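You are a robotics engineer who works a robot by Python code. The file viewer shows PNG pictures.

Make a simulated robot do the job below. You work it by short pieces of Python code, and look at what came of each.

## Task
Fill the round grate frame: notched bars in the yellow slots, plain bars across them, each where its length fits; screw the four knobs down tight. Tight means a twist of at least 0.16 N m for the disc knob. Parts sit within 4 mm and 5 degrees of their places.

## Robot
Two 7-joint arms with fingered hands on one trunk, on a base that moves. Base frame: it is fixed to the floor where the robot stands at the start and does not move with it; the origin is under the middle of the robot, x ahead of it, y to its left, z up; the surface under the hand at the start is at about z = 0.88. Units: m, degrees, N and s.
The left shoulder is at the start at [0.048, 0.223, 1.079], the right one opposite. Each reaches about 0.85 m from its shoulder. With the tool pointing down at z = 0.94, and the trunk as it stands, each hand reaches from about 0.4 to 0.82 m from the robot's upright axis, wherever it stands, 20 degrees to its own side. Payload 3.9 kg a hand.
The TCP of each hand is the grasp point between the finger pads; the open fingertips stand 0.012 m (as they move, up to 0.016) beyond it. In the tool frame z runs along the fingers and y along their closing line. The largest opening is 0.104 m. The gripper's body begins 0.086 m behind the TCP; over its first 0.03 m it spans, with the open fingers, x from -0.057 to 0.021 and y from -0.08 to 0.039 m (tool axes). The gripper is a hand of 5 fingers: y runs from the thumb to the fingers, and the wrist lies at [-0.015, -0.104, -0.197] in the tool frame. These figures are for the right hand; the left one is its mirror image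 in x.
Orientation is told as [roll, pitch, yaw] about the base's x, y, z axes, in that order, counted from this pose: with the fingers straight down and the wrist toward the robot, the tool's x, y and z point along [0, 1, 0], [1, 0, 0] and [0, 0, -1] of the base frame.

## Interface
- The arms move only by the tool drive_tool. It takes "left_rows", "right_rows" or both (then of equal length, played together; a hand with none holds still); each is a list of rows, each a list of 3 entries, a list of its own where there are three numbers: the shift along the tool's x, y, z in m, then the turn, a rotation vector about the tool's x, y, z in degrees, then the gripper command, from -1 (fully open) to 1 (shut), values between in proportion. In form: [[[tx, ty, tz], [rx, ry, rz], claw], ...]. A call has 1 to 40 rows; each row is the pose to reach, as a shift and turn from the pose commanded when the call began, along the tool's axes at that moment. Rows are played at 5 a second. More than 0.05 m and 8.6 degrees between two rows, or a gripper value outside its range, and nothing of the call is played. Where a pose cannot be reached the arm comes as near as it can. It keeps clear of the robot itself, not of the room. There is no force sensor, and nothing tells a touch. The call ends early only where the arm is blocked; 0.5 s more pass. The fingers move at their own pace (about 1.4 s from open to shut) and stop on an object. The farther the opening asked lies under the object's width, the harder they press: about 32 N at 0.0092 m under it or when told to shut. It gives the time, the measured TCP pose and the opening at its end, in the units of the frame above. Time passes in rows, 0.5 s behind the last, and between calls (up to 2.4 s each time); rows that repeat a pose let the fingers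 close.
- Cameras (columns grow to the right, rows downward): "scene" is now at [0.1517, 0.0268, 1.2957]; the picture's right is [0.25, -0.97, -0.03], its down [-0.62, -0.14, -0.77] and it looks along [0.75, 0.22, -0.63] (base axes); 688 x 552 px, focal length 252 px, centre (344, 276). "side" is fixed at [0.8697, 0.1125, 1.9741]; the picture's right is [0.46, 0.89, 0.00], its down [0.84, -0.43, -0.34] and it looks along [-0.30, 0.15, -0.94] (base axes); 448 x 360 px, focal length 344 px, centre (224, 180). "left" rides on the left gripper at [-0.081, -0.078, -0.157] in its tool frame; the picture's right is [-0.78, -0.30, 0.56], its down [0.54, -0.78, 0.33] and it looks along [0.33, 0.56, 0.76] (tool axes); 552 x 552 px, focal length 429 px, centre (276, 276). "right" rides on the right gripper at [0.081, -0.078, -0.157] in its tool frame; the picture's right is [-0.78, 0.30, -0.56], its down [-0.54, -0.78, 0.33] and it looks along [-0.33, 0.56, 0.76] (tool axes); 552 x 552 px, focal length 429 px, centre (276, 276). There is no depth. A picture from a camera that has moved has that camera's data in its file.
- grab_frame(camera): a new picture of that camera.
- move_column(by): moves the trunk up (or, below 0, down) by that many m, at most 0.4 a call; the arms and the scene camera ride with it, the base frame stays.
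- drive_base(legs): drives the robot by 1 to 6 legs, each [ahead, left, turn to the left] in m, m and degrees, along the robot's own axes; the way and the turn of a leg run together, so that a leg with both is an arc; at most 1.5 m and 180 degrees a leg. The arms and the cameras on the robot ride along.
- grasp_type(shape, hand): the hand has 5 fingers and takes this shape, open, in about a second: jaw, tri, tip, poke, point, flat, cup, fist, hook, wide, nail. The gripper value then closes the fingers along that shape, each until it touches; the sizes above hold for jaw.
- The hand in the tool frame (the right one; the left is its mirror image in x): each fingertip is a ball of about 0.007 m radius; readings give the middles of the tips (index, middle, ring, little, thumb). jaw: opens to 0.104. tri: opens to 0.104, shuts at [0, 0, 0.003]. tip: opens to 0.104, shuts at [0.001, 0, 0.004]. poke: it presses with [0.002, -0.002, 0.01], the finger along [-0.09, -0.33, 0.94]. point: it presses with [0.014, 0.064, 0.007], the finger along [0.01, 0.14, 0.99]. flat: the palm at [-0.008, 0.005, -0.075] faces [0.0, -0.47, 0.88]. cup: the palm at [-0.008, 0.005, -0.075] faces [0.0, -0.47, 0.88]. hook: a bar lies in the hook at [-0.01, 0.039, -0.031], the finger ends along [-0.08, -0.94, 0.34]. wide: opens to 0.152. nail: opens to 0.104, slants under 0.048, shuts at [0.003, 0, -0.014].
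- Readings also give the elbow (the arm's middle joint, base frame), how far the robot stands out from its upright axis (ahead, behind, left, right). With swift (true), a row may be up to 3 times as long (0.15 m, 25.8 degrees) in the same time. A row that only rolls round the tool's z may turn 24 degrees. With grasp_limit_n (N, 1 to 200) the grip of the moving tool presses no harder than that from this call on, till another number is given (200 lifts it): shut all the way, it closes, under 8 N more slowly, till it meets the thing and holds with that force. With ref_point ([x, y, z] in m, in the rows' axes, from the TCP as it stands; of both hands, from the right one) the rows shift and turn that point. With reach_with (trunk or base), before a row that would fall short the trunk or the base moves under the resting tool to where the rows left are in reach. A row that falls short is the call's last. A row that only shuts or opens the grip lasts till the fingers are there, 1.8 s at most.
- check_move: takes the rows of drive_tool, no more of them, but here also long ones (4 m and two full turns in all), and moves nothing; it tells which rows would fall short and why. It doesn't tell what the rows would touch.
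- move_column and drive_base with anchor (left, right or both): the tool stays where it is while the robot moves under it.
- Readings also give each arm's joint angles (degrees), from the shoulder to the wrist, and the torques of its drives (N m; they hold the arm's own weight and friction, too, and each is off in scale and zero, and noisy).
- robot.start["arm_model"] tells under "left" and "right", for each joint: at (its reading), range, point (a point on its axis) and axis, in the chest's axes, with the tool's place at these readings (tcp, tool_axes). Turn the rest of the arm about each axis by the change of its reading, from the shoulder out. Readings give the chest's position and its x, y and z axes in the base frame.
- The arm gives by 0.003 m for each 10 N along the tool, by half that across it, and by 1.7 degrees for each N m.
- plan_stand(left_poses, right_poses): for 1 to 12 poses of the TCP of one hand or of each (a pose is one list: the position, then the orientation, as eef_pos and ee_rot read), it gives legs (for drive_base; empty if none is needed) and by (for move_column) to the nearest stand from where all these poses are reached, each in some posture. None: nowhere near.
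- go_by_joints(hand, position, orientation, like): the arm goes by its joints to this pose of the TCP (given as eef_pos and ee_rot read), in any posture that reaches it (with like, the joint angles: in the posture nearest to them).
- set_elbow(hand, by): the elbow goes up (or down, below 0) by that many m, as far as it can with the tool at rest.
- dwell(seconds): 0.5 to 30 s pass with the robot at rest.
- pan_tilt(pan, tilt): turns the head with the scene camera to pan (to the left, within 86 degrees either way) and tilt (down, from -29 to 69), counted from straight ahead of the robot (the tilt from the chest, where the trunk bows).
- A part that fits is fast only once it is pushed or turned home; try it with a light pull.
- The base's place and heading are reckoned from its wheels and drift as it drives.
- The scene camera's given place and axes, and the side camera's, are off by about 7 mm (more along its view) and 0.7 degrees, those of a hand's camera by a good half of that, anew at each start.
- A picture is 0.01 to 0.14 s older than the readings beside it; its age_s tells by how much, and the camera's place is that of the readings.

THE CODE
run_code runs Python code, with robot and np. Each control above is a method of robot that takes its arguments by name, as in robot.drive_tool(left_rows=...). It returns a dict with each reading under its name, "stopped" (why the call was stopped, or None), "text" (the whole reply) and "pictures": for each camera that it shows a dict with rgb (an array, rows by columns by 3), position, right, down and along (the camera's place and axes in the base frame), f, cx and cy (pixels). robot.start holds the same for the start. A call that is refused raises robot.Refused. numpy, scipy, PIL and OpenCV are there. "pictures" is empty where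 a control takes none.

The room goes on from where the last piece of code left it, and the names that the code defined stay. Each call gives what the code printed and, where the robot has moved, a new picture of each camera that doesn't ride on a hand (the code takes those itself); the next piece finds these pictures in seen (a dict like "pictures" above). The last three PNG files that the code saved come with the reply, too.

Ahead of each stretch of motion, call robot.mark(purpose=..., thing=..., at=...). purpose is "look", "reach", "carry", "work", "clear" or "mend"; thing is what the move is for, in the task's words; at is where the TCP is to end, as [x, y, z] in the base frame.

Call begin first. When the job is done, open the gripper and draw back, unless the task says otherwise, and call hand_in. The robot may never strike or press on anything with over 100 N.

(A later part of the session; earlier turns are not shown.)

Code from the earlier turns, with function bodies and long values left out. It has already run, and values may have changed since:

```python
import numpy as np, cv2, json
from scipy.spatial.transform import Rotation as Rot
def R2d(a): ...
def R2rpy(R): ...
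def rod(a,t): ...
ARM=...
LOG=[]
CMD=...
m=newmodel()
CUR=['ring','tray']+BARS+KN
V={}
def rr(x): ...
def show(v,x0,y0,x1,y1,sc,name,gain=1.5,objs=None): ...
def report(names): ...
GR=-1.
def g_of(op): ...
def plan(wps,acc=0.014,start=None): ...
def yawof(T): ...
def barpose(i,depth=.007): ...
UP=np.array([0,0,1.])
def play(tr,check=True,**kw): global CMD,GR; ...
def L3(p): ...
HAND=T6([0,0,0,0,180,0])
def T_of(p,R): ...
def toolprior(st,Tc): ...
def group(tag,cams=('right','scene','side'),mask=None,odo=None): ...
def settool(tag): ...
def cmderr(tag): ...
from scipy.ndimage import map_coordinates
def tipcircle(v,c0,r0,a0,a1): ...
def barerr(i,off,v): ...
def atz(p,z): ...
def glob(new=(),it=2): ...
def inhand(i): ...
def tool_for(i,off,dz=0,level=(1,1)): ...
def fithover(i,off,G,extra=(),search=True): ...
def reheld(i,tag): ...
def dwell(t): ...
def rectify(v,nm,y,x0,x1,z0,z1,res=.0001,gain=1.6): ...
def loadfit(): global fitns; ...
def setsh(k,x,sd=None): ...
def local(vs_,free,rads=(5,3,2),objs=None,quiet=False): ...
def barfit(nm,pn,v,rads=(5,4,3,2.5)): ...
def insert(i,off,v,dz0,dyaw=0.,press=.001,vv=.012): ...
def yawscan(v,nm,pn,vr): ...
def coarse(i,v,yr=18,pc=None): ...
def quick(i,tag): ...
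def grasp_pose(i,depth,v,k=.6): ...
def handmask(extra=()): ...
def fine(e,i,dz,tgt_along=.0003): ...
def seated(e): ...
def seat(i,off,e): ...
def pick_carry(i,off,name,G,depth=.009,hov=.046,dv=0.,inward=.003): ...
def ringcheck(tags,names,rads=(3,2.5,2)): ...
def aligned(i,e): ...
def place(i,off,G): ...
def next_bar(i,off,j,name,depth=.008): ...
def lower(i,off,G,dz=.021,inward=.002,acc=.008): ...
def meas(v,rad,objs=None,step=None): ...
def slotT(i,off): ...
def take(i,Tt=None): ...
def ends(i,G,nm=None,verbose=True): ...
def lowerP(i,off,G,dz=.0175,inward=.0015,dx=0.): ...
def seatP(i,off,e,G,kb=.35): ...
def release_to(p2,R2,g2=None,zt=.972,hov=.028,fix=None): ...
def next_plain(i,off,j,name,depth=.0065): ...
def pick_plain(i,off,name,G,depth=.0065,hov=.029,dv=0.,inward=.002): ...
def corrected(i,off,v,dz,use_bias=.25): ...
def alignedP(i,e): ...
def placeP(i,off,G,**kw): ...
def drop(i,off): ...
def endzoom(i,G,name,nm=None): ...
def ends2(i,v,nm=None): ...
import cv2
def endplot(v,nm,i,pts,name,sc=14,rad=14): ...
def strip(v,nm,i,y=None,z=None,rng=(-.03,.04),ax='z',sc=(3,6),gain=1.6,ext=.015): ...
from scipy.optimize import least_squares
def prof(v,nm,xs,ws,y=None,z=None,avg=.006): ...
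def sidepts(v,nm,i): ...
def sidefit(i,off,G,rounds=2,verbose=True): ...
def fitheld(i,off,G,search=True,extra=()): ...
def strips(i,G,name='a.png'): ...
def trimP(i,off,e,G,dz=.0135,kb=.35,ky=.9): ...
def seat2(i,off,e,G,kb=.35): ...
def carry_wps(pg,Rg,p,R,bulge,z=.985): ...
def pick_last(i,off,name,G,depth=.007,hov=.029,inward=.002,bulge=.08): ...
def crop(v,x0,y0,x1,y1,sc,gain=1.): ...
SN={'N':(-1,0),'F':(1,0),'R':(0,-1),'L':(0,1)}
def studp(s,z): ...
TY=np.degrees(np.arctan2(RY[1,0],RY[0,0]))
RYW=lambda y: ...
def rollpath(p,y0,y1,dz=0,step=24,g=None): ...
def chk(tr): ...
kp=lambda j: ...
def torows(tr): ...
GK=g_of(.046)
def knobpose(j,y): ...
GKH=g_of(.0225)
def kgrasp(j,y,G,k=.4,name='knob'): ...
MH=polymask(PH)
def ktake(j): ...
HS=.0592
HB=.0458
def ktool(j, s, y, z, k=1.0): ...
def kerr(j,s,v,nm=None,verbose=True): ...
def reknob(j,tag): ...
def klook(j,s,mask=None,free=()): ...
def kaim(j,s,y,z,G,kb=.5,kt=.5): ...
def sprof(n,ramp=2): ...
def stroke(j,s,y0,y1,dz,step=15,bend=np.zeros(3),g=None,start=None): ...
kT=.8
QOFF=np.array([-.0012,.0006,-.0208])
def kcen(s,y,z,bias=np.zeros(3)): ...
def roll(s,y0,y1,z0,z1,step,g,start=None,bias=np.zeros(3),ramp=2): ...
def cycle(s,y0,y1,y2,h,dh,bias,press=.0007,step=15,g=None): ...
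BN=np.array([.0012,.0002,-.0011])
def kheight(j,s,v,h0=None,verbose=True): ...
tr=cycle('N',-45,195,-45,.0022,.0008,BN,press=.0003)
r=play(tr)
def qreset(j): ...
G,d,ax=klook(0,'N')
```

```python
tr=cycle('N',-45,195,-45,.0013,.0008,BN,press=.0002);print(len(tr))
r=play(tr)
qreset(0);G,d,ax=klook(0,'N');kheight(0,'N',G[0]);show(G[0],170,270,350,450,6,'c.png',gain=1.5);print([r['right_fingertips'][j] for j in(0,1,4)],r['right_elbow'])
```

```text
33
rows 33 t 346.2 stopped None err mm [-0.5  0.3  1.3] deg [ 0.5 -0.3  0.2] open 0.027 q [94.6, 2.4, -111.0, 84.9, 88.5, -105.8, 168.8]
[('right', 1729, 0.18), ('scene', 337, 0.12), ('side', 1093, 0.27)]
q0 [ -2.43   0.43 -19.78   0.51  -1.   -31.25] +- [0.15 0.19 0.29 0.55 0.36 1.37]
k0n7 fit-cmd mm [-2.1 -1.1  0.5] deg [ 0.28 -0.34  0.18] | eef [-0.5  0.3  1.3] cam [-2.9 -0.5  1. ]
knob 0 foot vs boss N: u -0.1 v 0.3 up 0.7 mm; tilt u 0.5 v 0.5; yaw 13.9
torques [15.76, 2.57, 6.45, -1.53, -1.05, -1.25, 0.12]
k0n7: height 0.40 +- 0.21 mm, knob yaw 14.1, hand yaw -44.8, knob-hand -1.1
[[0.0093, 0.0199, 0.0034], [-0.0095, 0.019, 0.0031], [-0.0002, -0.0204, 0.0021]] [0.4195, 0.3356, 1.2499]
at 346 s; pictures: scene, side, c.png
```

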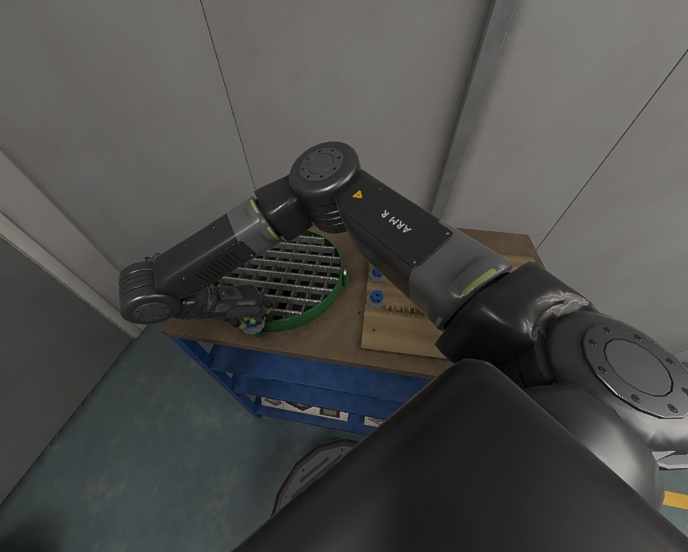

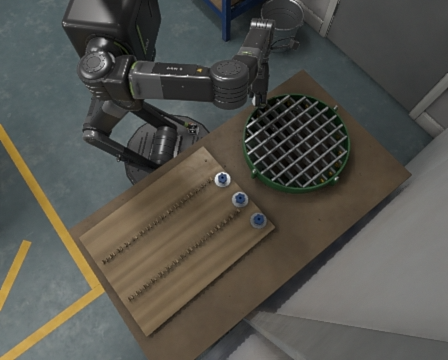

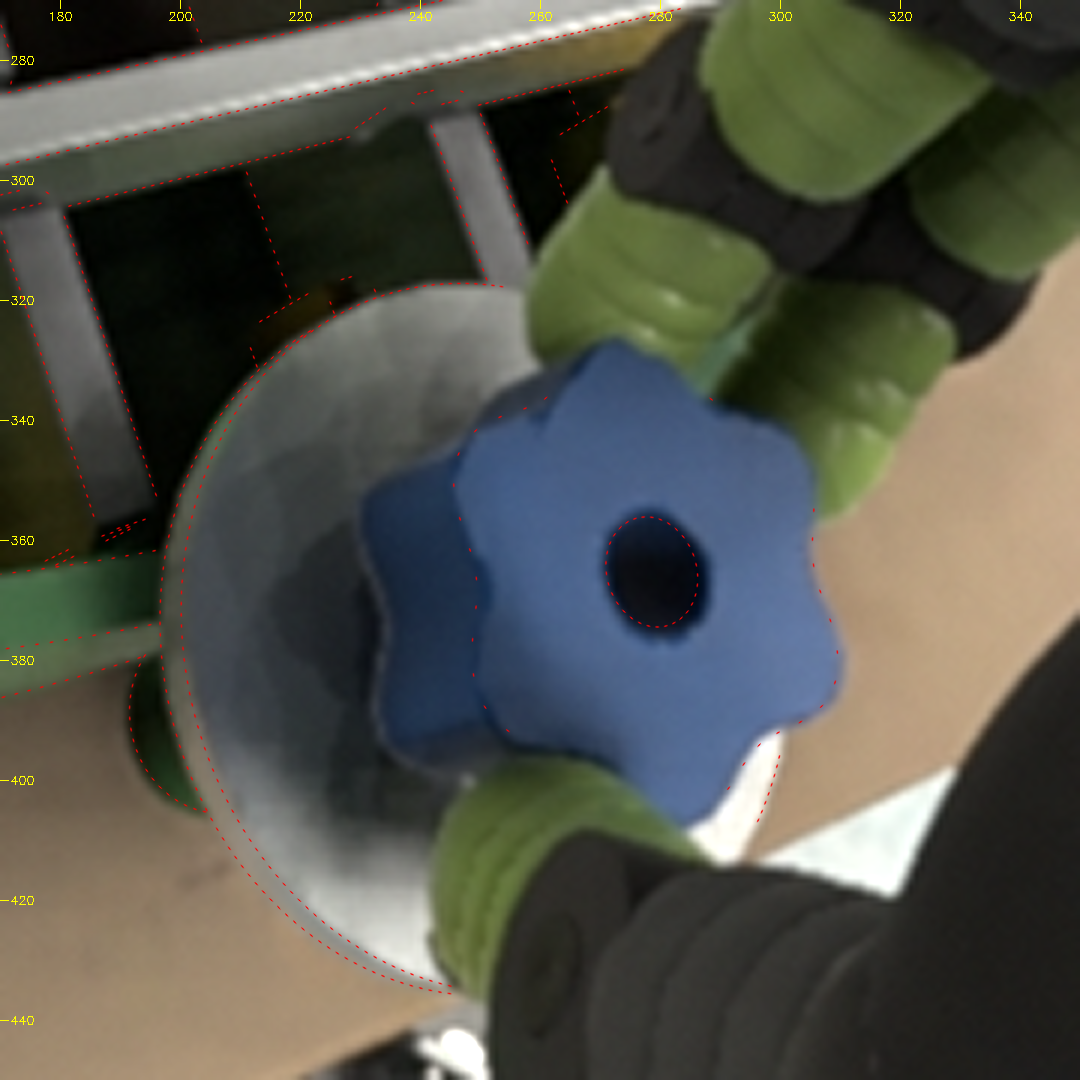

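```python
tr=cycle('N',-45,195,60,.0005,.0005,BN,press=.0002,step=13);print(len(tr))
r=play(tr)
qreset(0);G,d,ax=klook(0,'N');kheight(0,'N',G[0]);show(G[0],170,270,350,450,6,'c.png',gain=1.5);print([r['right_fingertips'][j] for j in(0,1,4)],r['right_elbow'])
```

```text
27
rows 27 t 355.6 stopped None err mm [-2.5  0.2  0.1] deg [0.2 0.2 0.4] open 0.0264 q [87.6, 32.7, -104.4, 118.2, 42.6, -67.2, 81.4]
[('right', 663, 0.24), ('scene', 249, 0.15), ('side', 1021, 0.27)]
q0 [ -1.7   -0.15 -19.    -0.02  -0.94 -18.48] +- [0.17 0.16 0.33 0.57 0.42 1.29]
k0n8 fit-cmd mm [-1.   0.2  0.2] deg [0.17 0.15 0.42] | eef [-2.5  0.2  0.1] cam [-1.3  1.   0.9]
knob 0 foot vs boss N: u -0.6 v -0.0 up 0.7 mm; tilt u -0.5 v 0.5; yaw 11.9
torques [14.31, 2.52, 9.11, 0.1, -0.78, -0.66, 0.04]
k0n8: height 0.06 +- 0.20 mm, knob yaw 14.6, hand yaw 60.4, knob-hand 14.2
[[0.0092, 0.0186, 0.0039], [-0.0095, 0.019, 0.0031], [-0.0016, -0.02, 0.0016]] [0.5278, 0.2042, 1.2166]
at 356 s; pictures: scene, side, c.png
```

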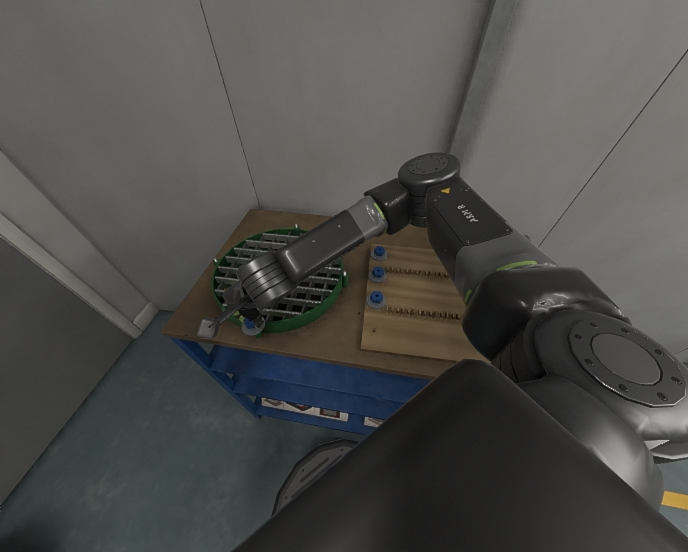

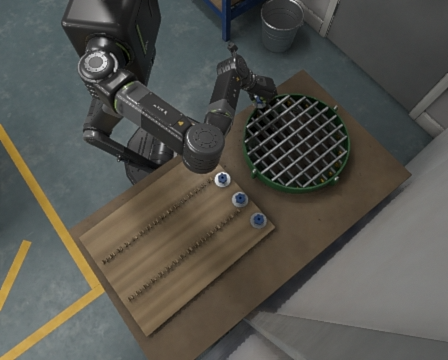

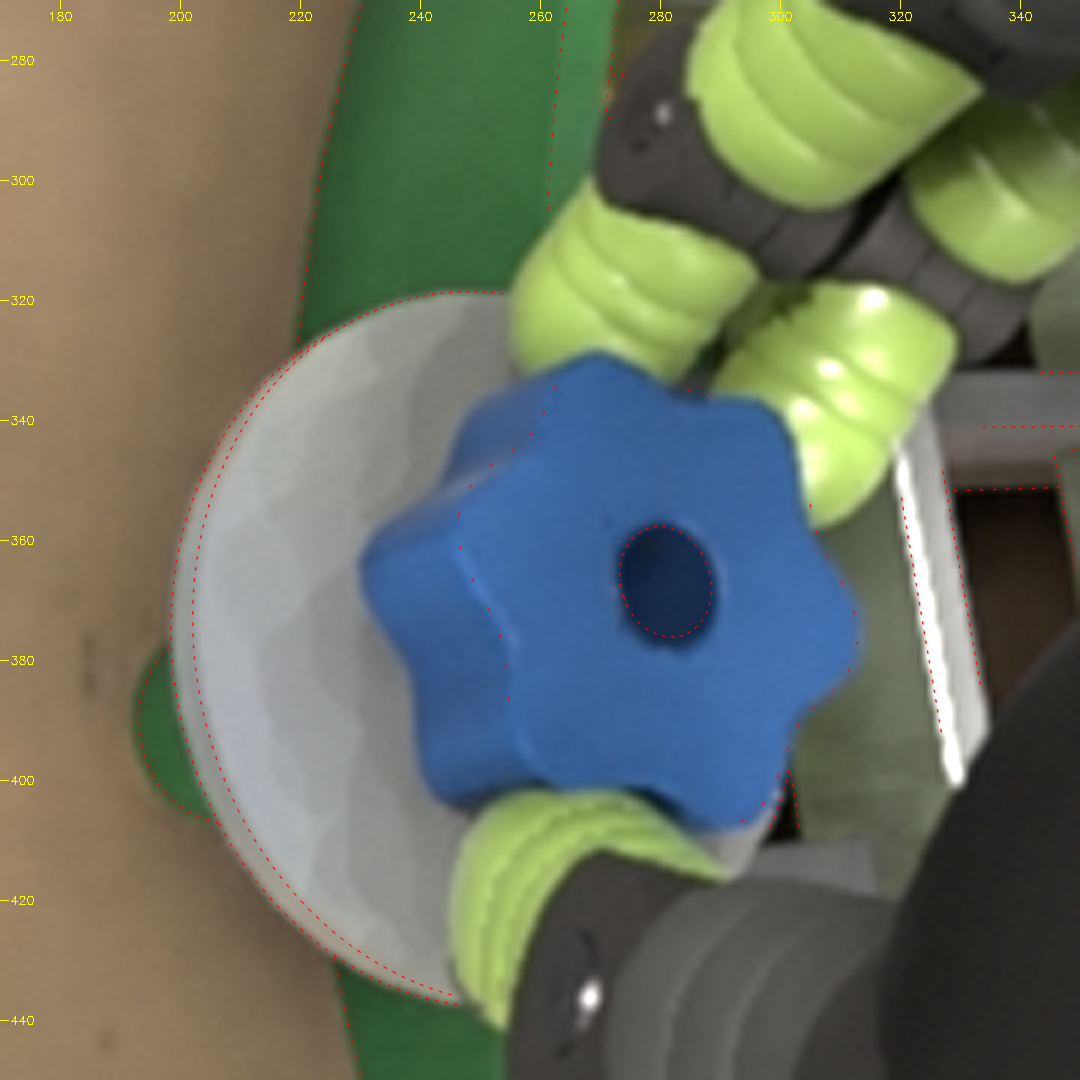

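```python
GKF=g_of(.018)
tr=[(CMD[0],CMD[1],GKF)]+roll('N',60,48,HB-.0002,HB-.0002,6,GKF,start=CMD,bias=BN,ramp=0)
r=play(tr)
G,d,ax=klook(0,'N');kheight(0,'N',G[0]);show(G[0],170,270,350,450,6,'c.png',gain=1.5);print([r['right_fingertips'][j] for j in(0,1,4)],r['right_elbow'])
```

```text
rows 3 t 356.8 stopped None err mm [-2.8  0.5  0.5] deg [0.3 0.2 0.5] open 0.021 q [86.7, 29.2, -103.5, 118.0, 41.7, -77.1, 93.3]
[('right', 922, 0.24), ('scene', 206, 0.14), ('side', 1019, 0.27)]
q0 [ -1.31  -0.02 -19.46   1.05  -0.89 -13.3 ] +- [0.14 0.16 0.35 0.61 0.57 1.18]
k0n9 fit-cmd mm [-1.4 -0.1  1. ] deg [0.31 0.1  0.43] | eef [-2.8  0.5  0.5] cam [0.2 0.6 1.6]
knob 0 foot vs boss N: u -0.7 v -0.1 up 1.0 mm; tilt u -1.3 v -0.2; yaw 5.1
torques [13.9, 1.82, 7.95, -0.28, -0.71, -1.06, 0.07]
k0n9: height -0.15 +- 0.23 mm, knob yaw 5.5, hand yaw 48.4, knob-hand 17.0
[[0.0092, 0.0186, 0.0039], [-0.0091, 0.0187, 0.0044], [-0.0016, -0.02, 0.0016]] [0.5205, 0.2258, 1.2118]
at 357 s; pictures: scene, side, c.png
```

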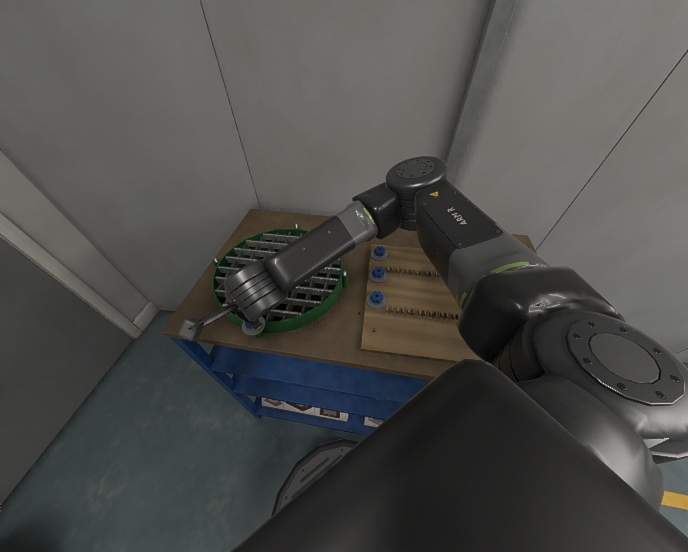

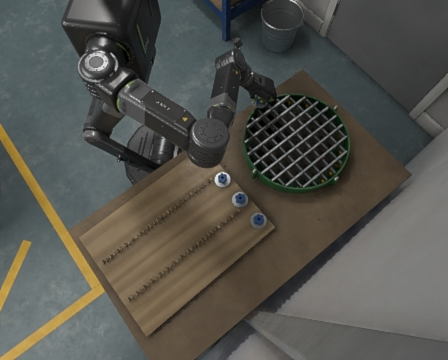

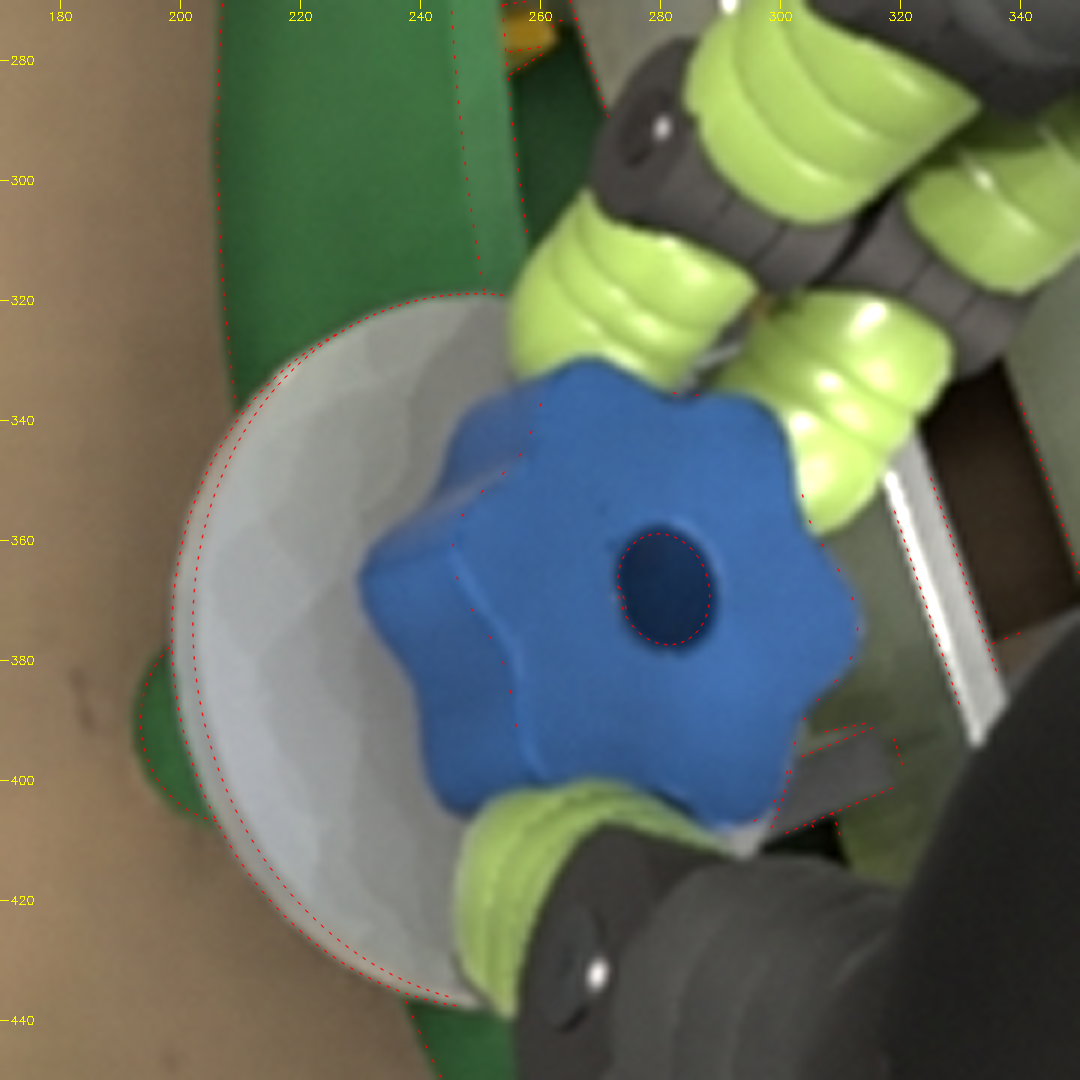

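```python
A_=ARM['right'];ax7=A_['R'].T@A_['ax'][6];p7=A_['R'].T@(A_['pt'][6]-A_['tcp']);print('j7 axis in tool',ax7,p7,p7-ax7*(p7@ax7))
tr=[(CMD[0],CMD[1],1.)]+roll('N',48,33,HB-.0002,HB-.0002,7.6,1.,start=CMD,bias=BN,ramp=0)
r=play(tr)
G,d,ax=klook(0,'N');kheight(0,'N',G[0]);show(G[0],170,270,350,450,6,'c.png',gain=1.5);print([r['right_fingertips'][j] for j in(0,1,4)],r['right_elbow'])
```

```text
j7 axis in tool [0.     0.6018 0.7986] [-0.015  -0.0713 -0.1533] [-0.015   0.0282 -0.0213]
rows 3 t 357.8 stopped None err mm [-0.4 -0.4  0.9] deg [ 0.3 -0.1  0.4] open 0.0192 q [85.2, 24.4, -102.0, 115.8, 43.0, -88.8, 106.2]
[('right', 1184, 0.25), ('scene', 174, 0.18), ('side', 1023, 0.27)]
q0 [ -2.19  -1.07 -19.48   1.38  -0.93  -5.85] +- [0.14 0.17 0.3  0.55 0.45 1.06]
k0n10 fit-cmd mm [-0.   0.2  1.1] deg [ 0.24 -0.23  0.48] | eef [-0.4 -0.4  0.9] cam [-1.2  1.   1.7]
knob 0 foot vs boss N: u -0.6 v 0.1 up 1.1 mm; tilt u -1.9 v -0.0; yaw 57.6
torques [12.95, 0.45, 8.54, 0.97, -0.19, -0.65, 0.24]
k0n10: height -0.19 +- 0.23 mm, knob yaw 57.0, hand yaw 33.5, knob-hand 23.5
[[0.0055, 0.0201, 0.004], [-0.0077, 0.018, 0.0043], [-0.0026, -0.0196, 0.0031]] [0.5062, 0.2457, 1.2059]
at 358 s; pictures: scene, side, c.png
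```

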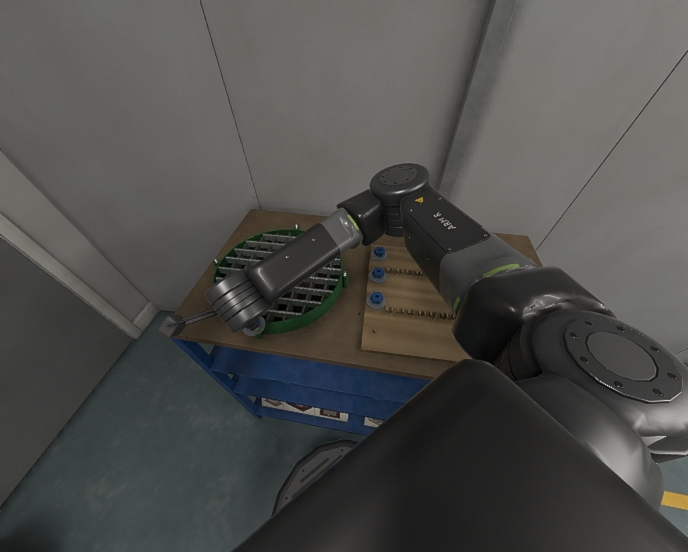

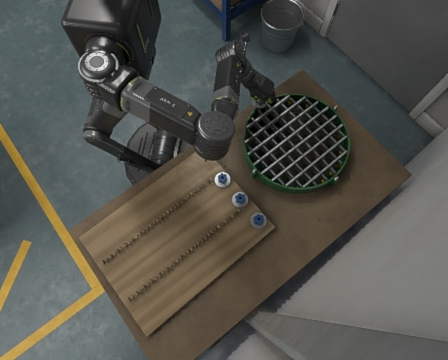

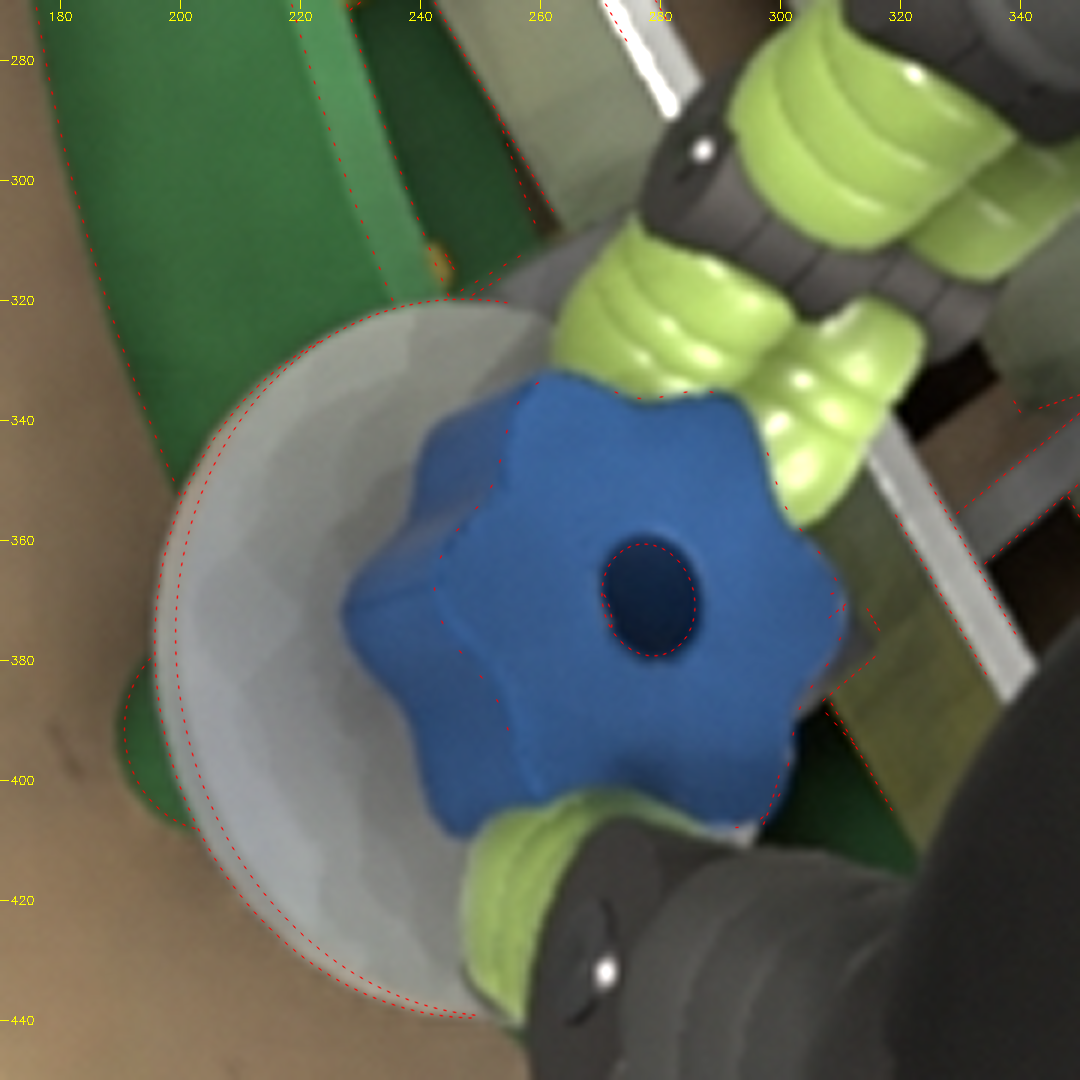

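```python
def links(q):
    A=ARM['right'];R=np.eye(3);t=np.zeros(3);pts=[];axs=[];Rs=[]
    for i in range(7):
        pts.append(R@A['pt'][i]+t);axs.append(R@A['ax'][i]);Ri=rod(A['ax'][i],np.radians(q[i]-A['at'][i]));ti=A['pt'][i]-Ri@A['pt'][i];t=R@ti+t;R=R@Ri;Rs.append(R)
    return np.array(pts),np.array(axs),Rs,R@A['tcp']+t
def greg(r):
    q=np.array(r['right_joint angles']);C=np.array(r['chest axes']).T;up=C.T@UP;pts,axs,Rs,tcp=links(q);Y=np.zeros((7,21))
    for j in range(7):
        for k in range(j,7):Y[j,3*k:3*k+3]=np.cross(up,axs[j])@Rs[k]
    J=np.c_[np.cross(axs,tcp-pts)@C.T,axs@C.T]
    return Y,J,q
LL=[r for r in LOG if 'right_joint torques' in r]
n_free=max(i for i,r in enumerate(LL) if r['clock']<309)
Ys=np.array([greg(r)[0] for r in LL]);Ts=np.array([r['right_joint torques'] for r in LL]);Qs=np.array([r['right_joint angles'] for r in LL])
dQ=np.tanh(np.diff(Qs,axis=0,prepend=Qs[:1])/.5)
fr=np.arange(len(LL))<=n_free
def gres(x,full=False):
    pr=(Ys@x[:21])*(1+x[21:28])+x[28:35]
    if full:return Ts-pr
    return np.r_[((Ts-pr)[fr]/SG).ravel(),x[:21]/30,x[21:28]/.05,x[28:35]/(SG*2)]
SG=np.array([.8,.8,.6,.6,.2,.2,.045])
s=least_squares(gres,np.zeros(35),loss='soft_l1');GX=s.x;E=gres(GX,True)
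print('sd',E[fr].std(0).round(3),'mad',(1.48*np.median(np.abs(E[fr]),0)).round(3),'scale',GX[21:28].round(3),'off',GX[28:].round(2))
print('corr with last motion',[round(np.corrcoef(E[fr,j],dQ[fr,j])[0,1],2) for j in range(7)])
SG=1.48*np.median(np.abs(E[fr]),0)
def wrench(r,sF=10,sM=.12):
    Y,J,q=greg(r);e=(np.array(r['right_joint torques'])-GX[28:35])/(1+GX[21:28])-Y@GX[:21]
    H=J.T@np.diag(1/SG**2)@J+np.diag(1/np.array([sF,sF,sF,sM,sM,1.])**2);Hi=np.linalg.inv(H);return Hi@J.T@(e/SG**2),np.sqrt(np.diag(Hi))
for r in LL[n_free-3:]:
    w,sd=wrench(r);print(r['clock'],w.round(2),sd.round(2))
```

```text
sd [1.139 0.644 1.32  0.324 0.131 0.283 0.049] mad [0.49  0.648 0.582 0.335 0.092 0.138 0.051] scale [-0.189  0.141  0.541 -0.086 -0.085 -0.001 -0.011] off [-0.8   0.47 -1.24 -0.21 -0.05 -0.36 -0.02]
corr with last motion [np.float64(0.17), np.float64(-0.1), np.float64(0.18), np.float64(0.27), np.float64(-0.37), np.float64(-0.06), np.float64(0.04)]
302.9 [-0.81 -1.82  1.35  0.01  0.08  0.07] [0.75 1.12 1.63 0.12 0.11 0.09]
307.4 [-0.92 -0.33 -1.08  0.02 -0.02  0.03] [0.63 0.76 0.84 0.12 0.11 0.09]
308.2 [ 0.08  0.6  -0.89 -0.04  0.03 -0.  ] [0.63 0.76 0.83 0.12 0.11 0.09]
308.9 [-0.81  0.39 -2.   -0.    0.03  0.08] [0.62 0.76 0.83 0.12 0.11 0.09]
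309.6 [-1.7   0.35 -4.8  -0.05 -0.03  0.08] [0.62 0.76 0.83 0.12 0.11 0.09]
314.8 [ 1.49 -1.65 -2.48  0.06 -0.09  0.13] [0.73 0.72 1.   0.12 0.11 0.08]
324.8 [ 0.52 -1.05 -4.28  0.05 -0.04  0.07] [0.72 0.74 1.01 0.11 0.11 0.08]
335.2 [-0.28 -1.44 -3.47 -0.01 -0.05 -0.06] [0.72 0.74 1.01 0.11 0.11 0.08]
346.2 [ 3.88  0.91 -2.5   0.02 -0.04  0.07] [0.73 0.73 1.02 0.11 0.11 0.08]
355.6 [ 2.39 -1.7  -0.7   0.06 -0.04 -0.16] [0.64 0.97 1.18 0.11 0.11 0.09]
356.8 [ 2.73 -1.45 -2.65  0.03 -0.07 -0.24] [0.65 0.91 1.16 0.11 0.11 0.09]
357.8 [-1.18 -2.56 -2.99  0.04 -0.06 -0.39] [0.68 0.85 1.13 0.11 0.11 0.09]
at 358 s; pictures: none, as the robot has not moved
```

```python
def kdone(j,s):
    e=m.val['tmpk'].copy();CUR.remove(f'q{j}');m.addobj(f'n{j}',('knob',0),'ring',e,[.0003,.0003,.0005,.3,.3,5]);CUR.append(f'n{j}')
def to_knob(j,y,zt=.980):
    p,R=CMD;pk,Rk=knobpose(j,y);pk=pk-UP*.001
    tr=[(p,R,GK)]+plan([dict(p=p+UP*.018,v=.016,b=0),dict(p=atz(p,zt+.006),v=.03),dict(p=atz(pk,zt-.015),R=Rk),dict(p=pk+UP*.02,v=.02,b=0),dict(p=pk,v=.010)],start=(p,R,GK),acc=.010)
    return tr+[(pk,Rk,GKH)]
tr=to_knob(1,120);pk=tr[-1][0];Rk=tr[-1][1]
ps,Rs_=kcen('R',195,HB+.005)
ext=[(atz(pk,.995),Rk,GR),(atz(ps,.995),Rs_,GR),(ps,Rs_,GR)]+roll('R',195,-45,HB+.005,HB,45,GR)
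print(len(tr),chk(tr[::3]+ext))
robot.mark(purpose='reach',thing='second knob',at=L3(pk));r=play(tr);kdone(0,'N');print('tips',[r['right_fingertips'][j] for j in(0,1,4)],wrench(r)[0].round(2))
v=ktake(1);show(v,0,0,552,552,2,'c.png',gain=1.3)
```

```text
21 every row is in reach
rows 21 t 365.2 stopped None err mm [-0.2 -2.7  2. ] deg [0.1 0.1 0.1] open 0.0283 q [90.8, 83.0, -113.8, 107.3, 121.2, -49.8, -72.9]
tips [[0.0095, 0.0192, 0.0028], [-0.009, 0.021, 0.0022], [-0.0001, -0.0196, 0.0015]] [-0.47  1.52 -1.28 -0.02 -0.04  0.07]
[('right', 782, 0.32)]
gk1 fit-cmd mm [-0.7 -0.7  1.3] deg [ 0.12 -0.05  0.09] | eef [-0.2 -2.7  2. ] cam [-0.5 -0.6  1.6]
k1 [-44.4  242.87   0.     0.     0.    -2.13] +- [0.12 0.14 0.   0.   0.   1.26]
in hand [  2.1    1.71 -20.84  -0.12   0.02 -32.59]
at 365 s; pictures: scene, side, c.png
```

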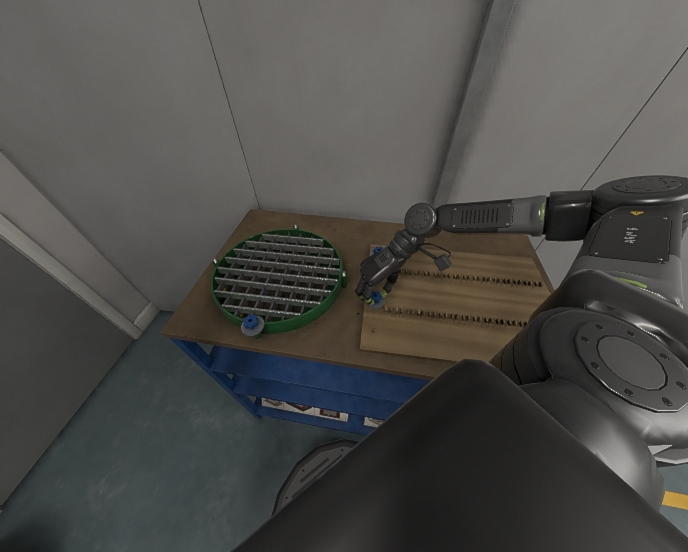

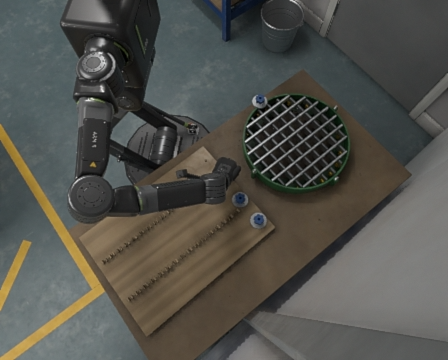

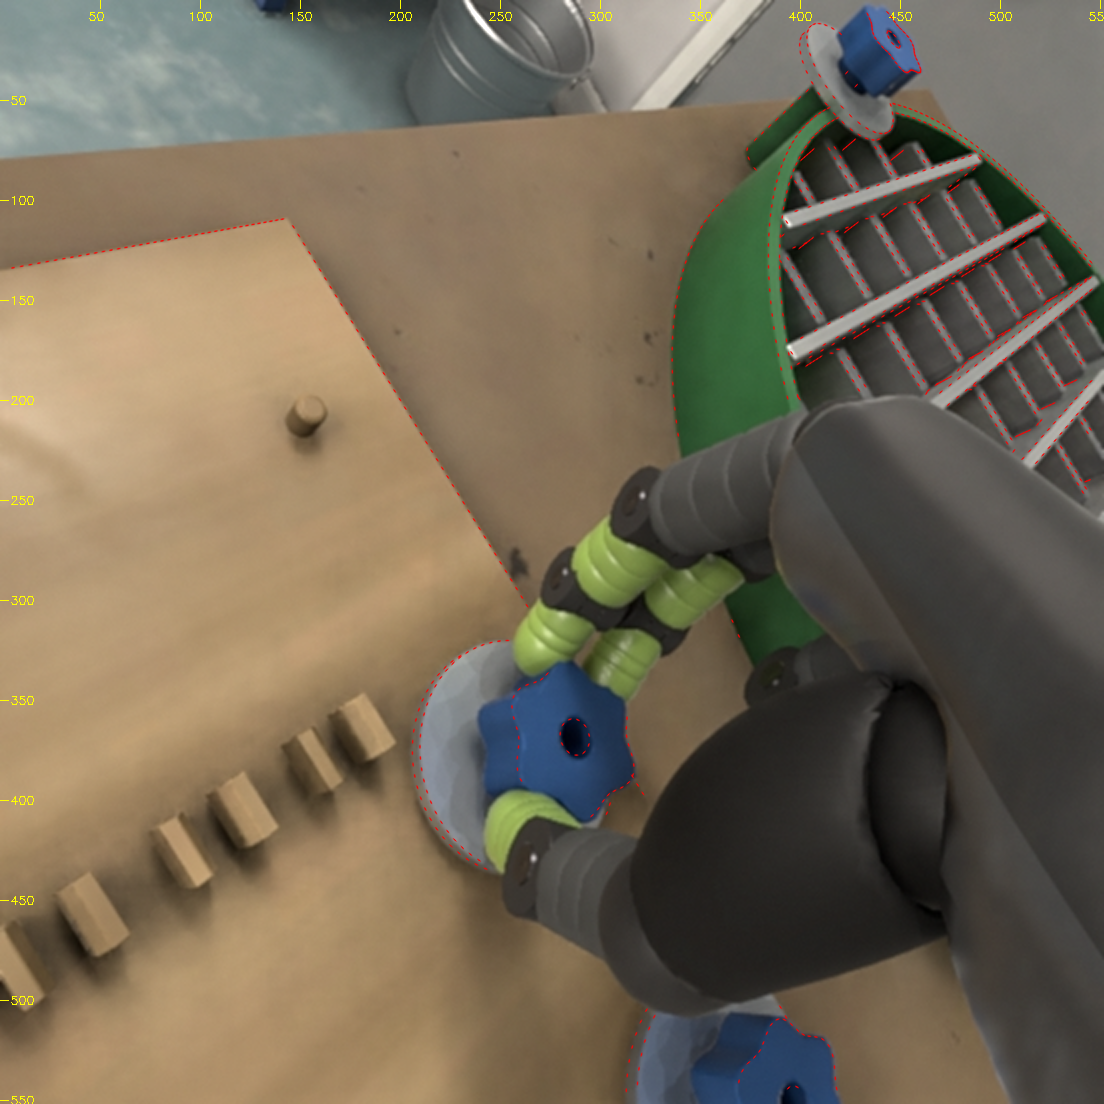

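```python
report(['ring','tray']); print(m.sd['ring'],m.mu['ring'])
G=group('gk1b',mask=MH);local(G,['q1'],rads=(3,2));report(['q1']);cmderr('gk1b')
old=m.val['ring'].copy();local(G,['q1','ring'],rads=(3,2));report(['q1','ring']);cmderr('gk1b');print((m.val['ring']-old)*[1e3,1e3,1e3,1,1,1])
new=m.val['ring'].copy();m.val['ring'][:]=old
G0=[V['hk0',c] for c in('right','scene','side')];local(G0,['ring'],rads=(3,2));print('before:',(m.val['ring']-old)*[1e3,1e3,1e3,1,1,1]);ref=m.val['ring'].copy();m.val['ring'][:]=old
```

```text
ring [516.01 549.39 882.49  -0.02   0.02  10.43] +- 
tray [603.63  38.   894.42  -0.01  -0.05  10.76] +- 
[0.05 0.05 0.05 0.05 0.05 5.  ] [ 0.5043  0.5655  0.8841  0.      0.     12.2539]
[('right', 777, 0.31), ('scene', 1128, 0.14), ('side', 1006, 0.29)]
q1 [  1.64   1.33 -20.66  -1.23   1.04 -31.23] +- [0.28 0.34 0.44 0.74 0.51 1.48]
gk1b fit-cmd mm [-0.7 -0.7  1.4] deg [ 0.11 -0.05  0.09] | eef [-0.2 -2.7  2. ] cam [-0.5 -0.6  1.6]
[('right', 795, 0.29), ('scene', 1126, 0.14), ('side', 1012, 0.29)]
q1 [  1.46   1.12 -20.43  -1.32   1.06 -30.87] +- [0.24 0.28 0.39 0.68 0.49 1.44]
ring [516.12 548.48 883.66  -0.02   0.01  10.47] +- [0.14 0.19 0.26 0.04 0.04 0.04]
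gk1b fit-cmd mm [-0.6 -0.9  1.6] deg [ 0.22 -0.02  0.13] | eef [-0.2 -2.7  2. ] cam [-0.5 -0.6  1.6]
[ 0.1055 -0.9075  1.1707 -0.0018 -0.0109  0.0348]
[('right', 435, 0.38), ('scene', 1138, 0.15), ('side', 1035, 0.31)]
before: [-0.3898  0.2352  0.1676  0.0009 -0.0253 -0.0144]
at 365 s; pictures: none, as the robot has not moved
```

```python
def ringshift(va,vb,excl=()):
    Tr=m.pose('ring');xs=np.arange(-.182,.182,.002);X,Y=np.meshgrid(xs,xs);k=(np.hypot(X,Y)<.182)
    for a,b in SN.values():k&=np.hypot(X-a*.187,Y-b*.187)>.06
    for f in excl:k&=~f(X,Y)
    P=np.c_[X[k],Y[k],np.full(k.sum(),.043)]
    ga,gb=[cv2.GaussianBlur(v['rgb'].astype(np.float32).mean(2),(0,0),.7) for v in(va,vb)]
    sm=lambda g,v,P:map_coordinates(g,(m.prj(v,P@Tr[:3,:3].T+Tr[:3,3])-.5).T[::-1],order=3)
    a=sm(ga,va,P);hp=lambda x:x
    def f(x):
        b=sm(gb,vb,P@R2d(x[2]).T+[x[0]*1e-3,x[1]*1e-3,0]);return (b*x[3]+x[4]+x[5]*P[:,0]*b+x[6]*P[:,1]*b-a)
    s=least_squares(f,[0,0,0,1,0,0,0],loss='cauchy',f_scale=4,diff_step=None,x_scale=[1,1,.3,.1,5,.5,.5]);return s.x[:3]
print(ringshift(V['hk0','side'],V['gk1b','side']))
show(V['gk1b','right'],320,0,552,260,4,'a.png',gain=1.3)
```

```text
[-0.0012  0.0022  0.001 ]
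at 365 s; pictures: a.png
```

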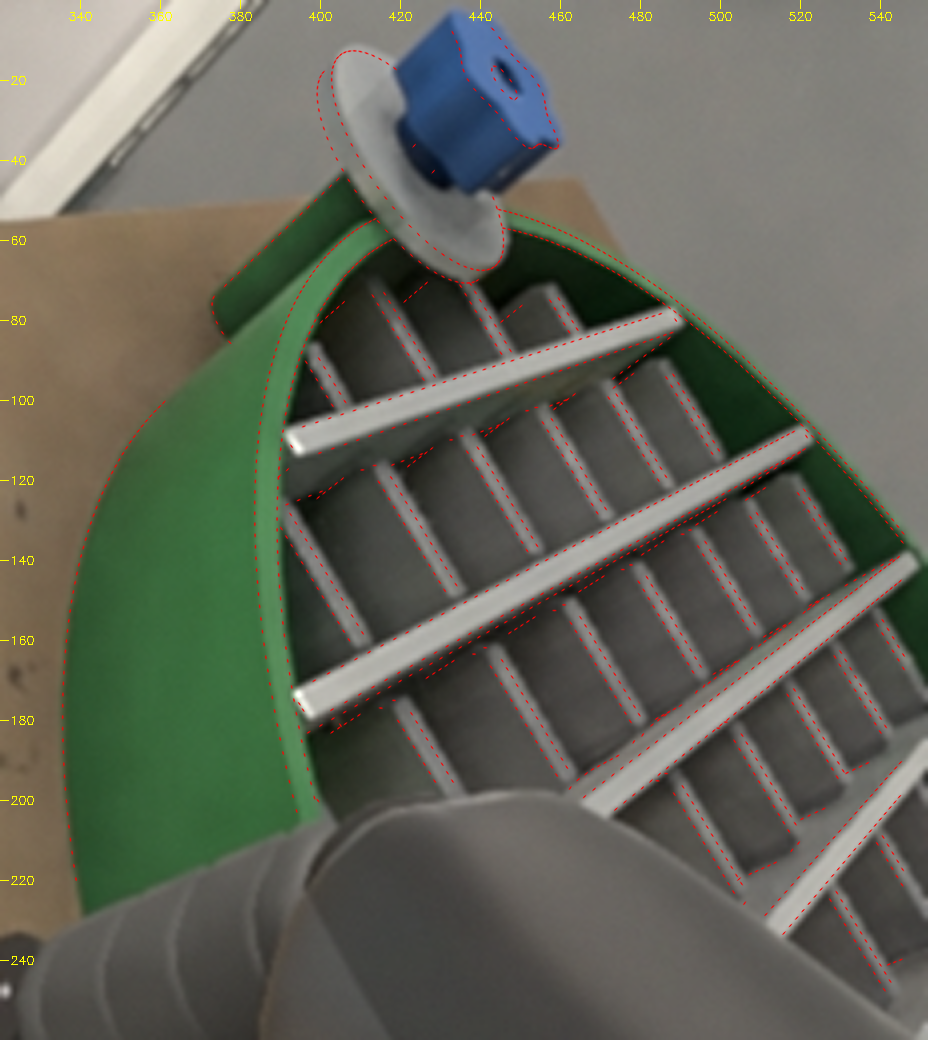

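```python
def kcarry(j,s,y,name,hov=.004,zt=.990):
    p,R=ktool(j,s,y,HS+hov,.5);pg=CMD[0]
    tr=plan([dict(p=pg+UP*.012,v=.014,b=0),dict(p=atz(pg,zt),v=.03,b=.04),dict(p=atz(p,zt),R=R,b=.02),dict(p=p,v=.012)],acc=.007)
    robot.mark(purpose='carry',thing=name,at=L3(p-UP*(hov+.009)));r=play(tr);print('tips',[r['right_fingertips'][k] for k in(0,1,4)],r['right_elbow'])
    G,d,ax=klook(j,s);return G,d,ax
G,d,ax=kcarry(1,'R',195,'second knob');show(G[0],0,100,552,552,2,'a.png',gain=1.3);show(G[0],170,270,350,450,6,'c.png',gain=1.3)
```

```text
rows 19 t 370.3 stopped None err mm [-1.9 -0.   1.4] deg [-0.1  0.2 -0.1] open 0.0251 q [93.0, 44.9, -107.9, 68.8, 126.5, -99.7, -131.0]
tips [[0.009, 0.0174, 0.0041], [-0.0087, 0.0199, 0.004], [0.001, -0.0198, 0.0034]] [0.5508, 0.1414, 1.2384]
[('right', 532, 0.24), ('scene', 1091, 0.15), ('side', 728, 0.28)]
q1 [  1.6   -0.2  -20.22  -1.14  -0.17 -29.46] +- [0.19 0.18 0.38 0.73 0.57 1.5 ]
k1n11 fit-cmd mm [-3.   0.4  1.8] deg [-0.08  0.12  0.07] | eef [-1.9 -0.   1.4] cam [-1.5  1.   2. ]
knob 1 foot vs boss R: u -1.7 v 1.4 up 19.4 mm; tilt u -0.5 v -0.5; yaw 15.6
torques [14.79, 1.0, 8.41, -0.81, 0.36, -0.83, 0.01]
at 370 s; pictures: scene, side, a.png, c.png
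```

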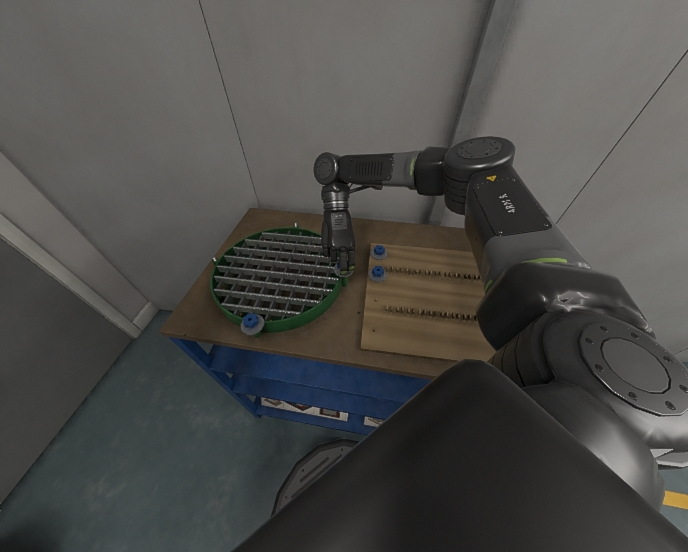

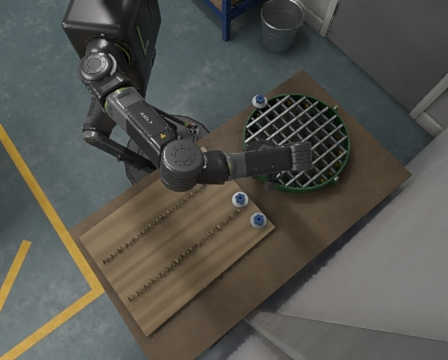

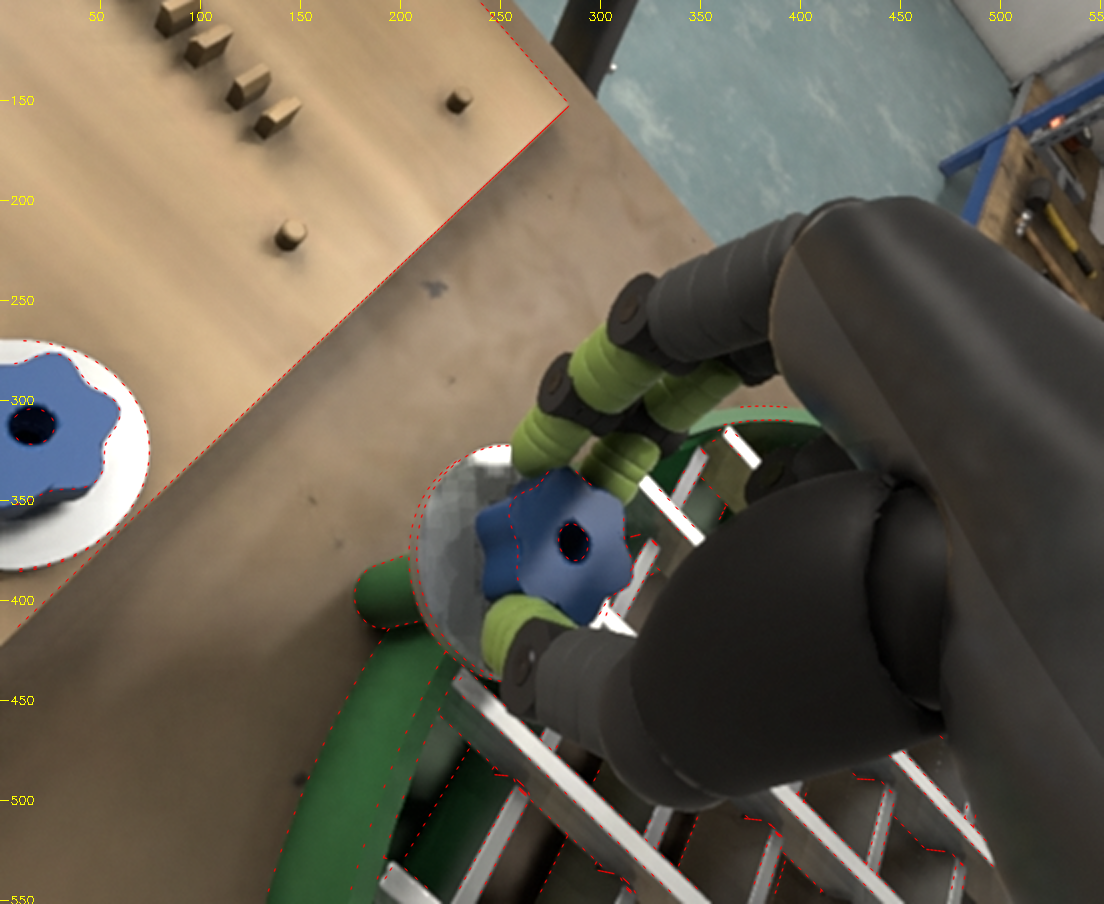

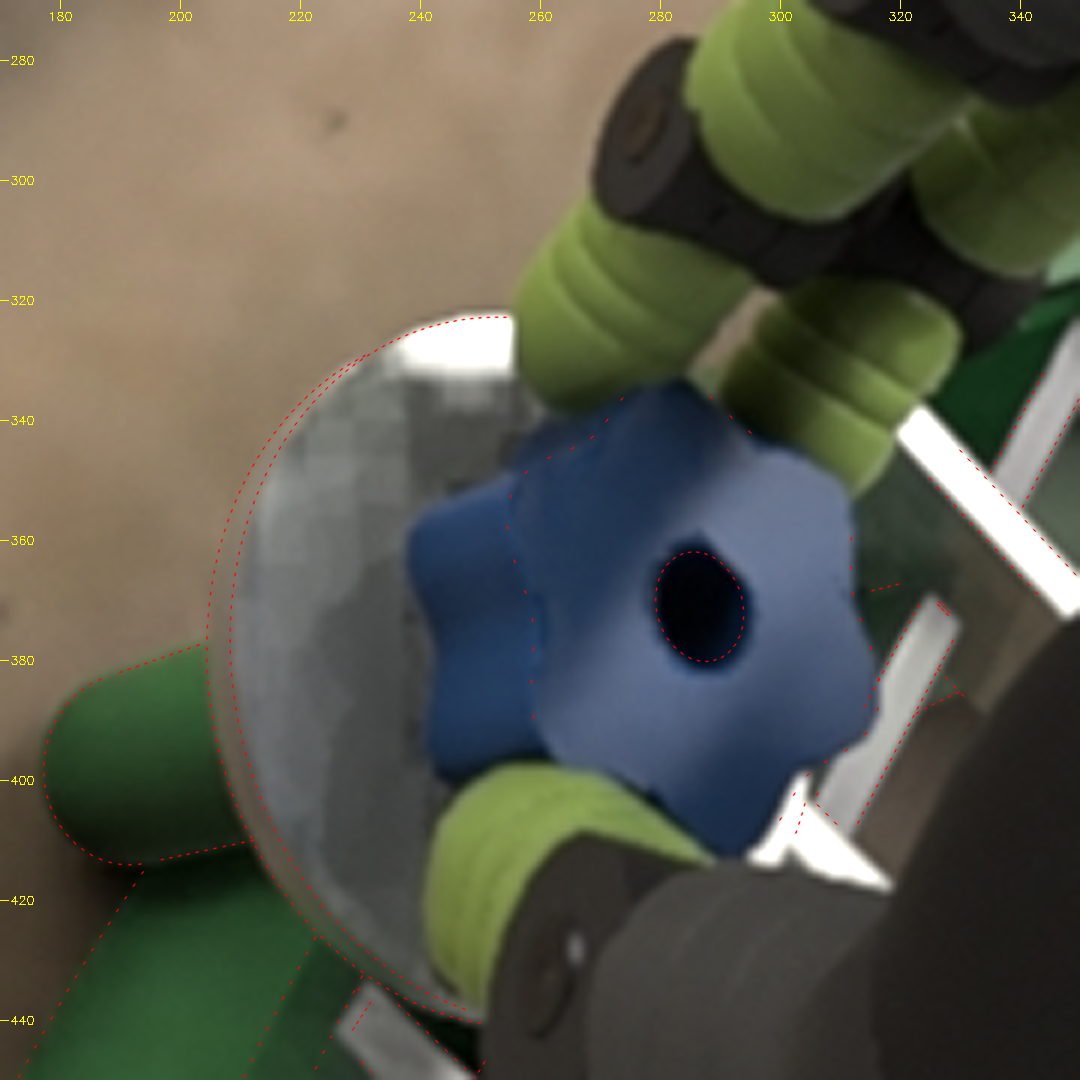

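```python
p,R=kaim(1,'R',195,HS-.0005,G,kb=.75)
r=play(plan([dict(p=p+UP*.003,R=R,v=.004,b=.001),dict(p=p,v=.003)],acc=.004))
G,d,ax=klook(1,'R');print(wrench(r)[0].round(2))
```

```text
rows 3 t 371.2 stopped None err mm [-0.9  0.3  1. ] deg [ 0.1 -0.1 -0. ] open 0.0251 q [92.2, 44.4, -107.9, 67.8, 126.1, -99.8, -131.4]
[('right', 512, 0.25), ('scene', 1084, 0.15), ('side', 721, 0.28)]
q1 [  1.67  -0.23 -19.97  -0.62  -0.08 -27.89] +- [0.18 0.2  0.38 0.66 0.53 1.55]
k1n12 fit-cmd mm [-1.9  0.5  1.5] deg [ 0.01 -0.03  0.1 ] | eef [-0.9  0.3  1. ] cam [-0.4  2.   2.2]
knob 1 foot vs boss R: u 0.4 v 0.2 up 13.4 mm; tilt u -0.1 v -0.0; yaw 17.2
torques [14.81, -0.79, 8.43, -0.43, 0.47, -0.72, 0.05]
[-0.84  0.15 -1.66 -0.05 -0.05  0.  ]
at 371 s; pictures: scene, side
```

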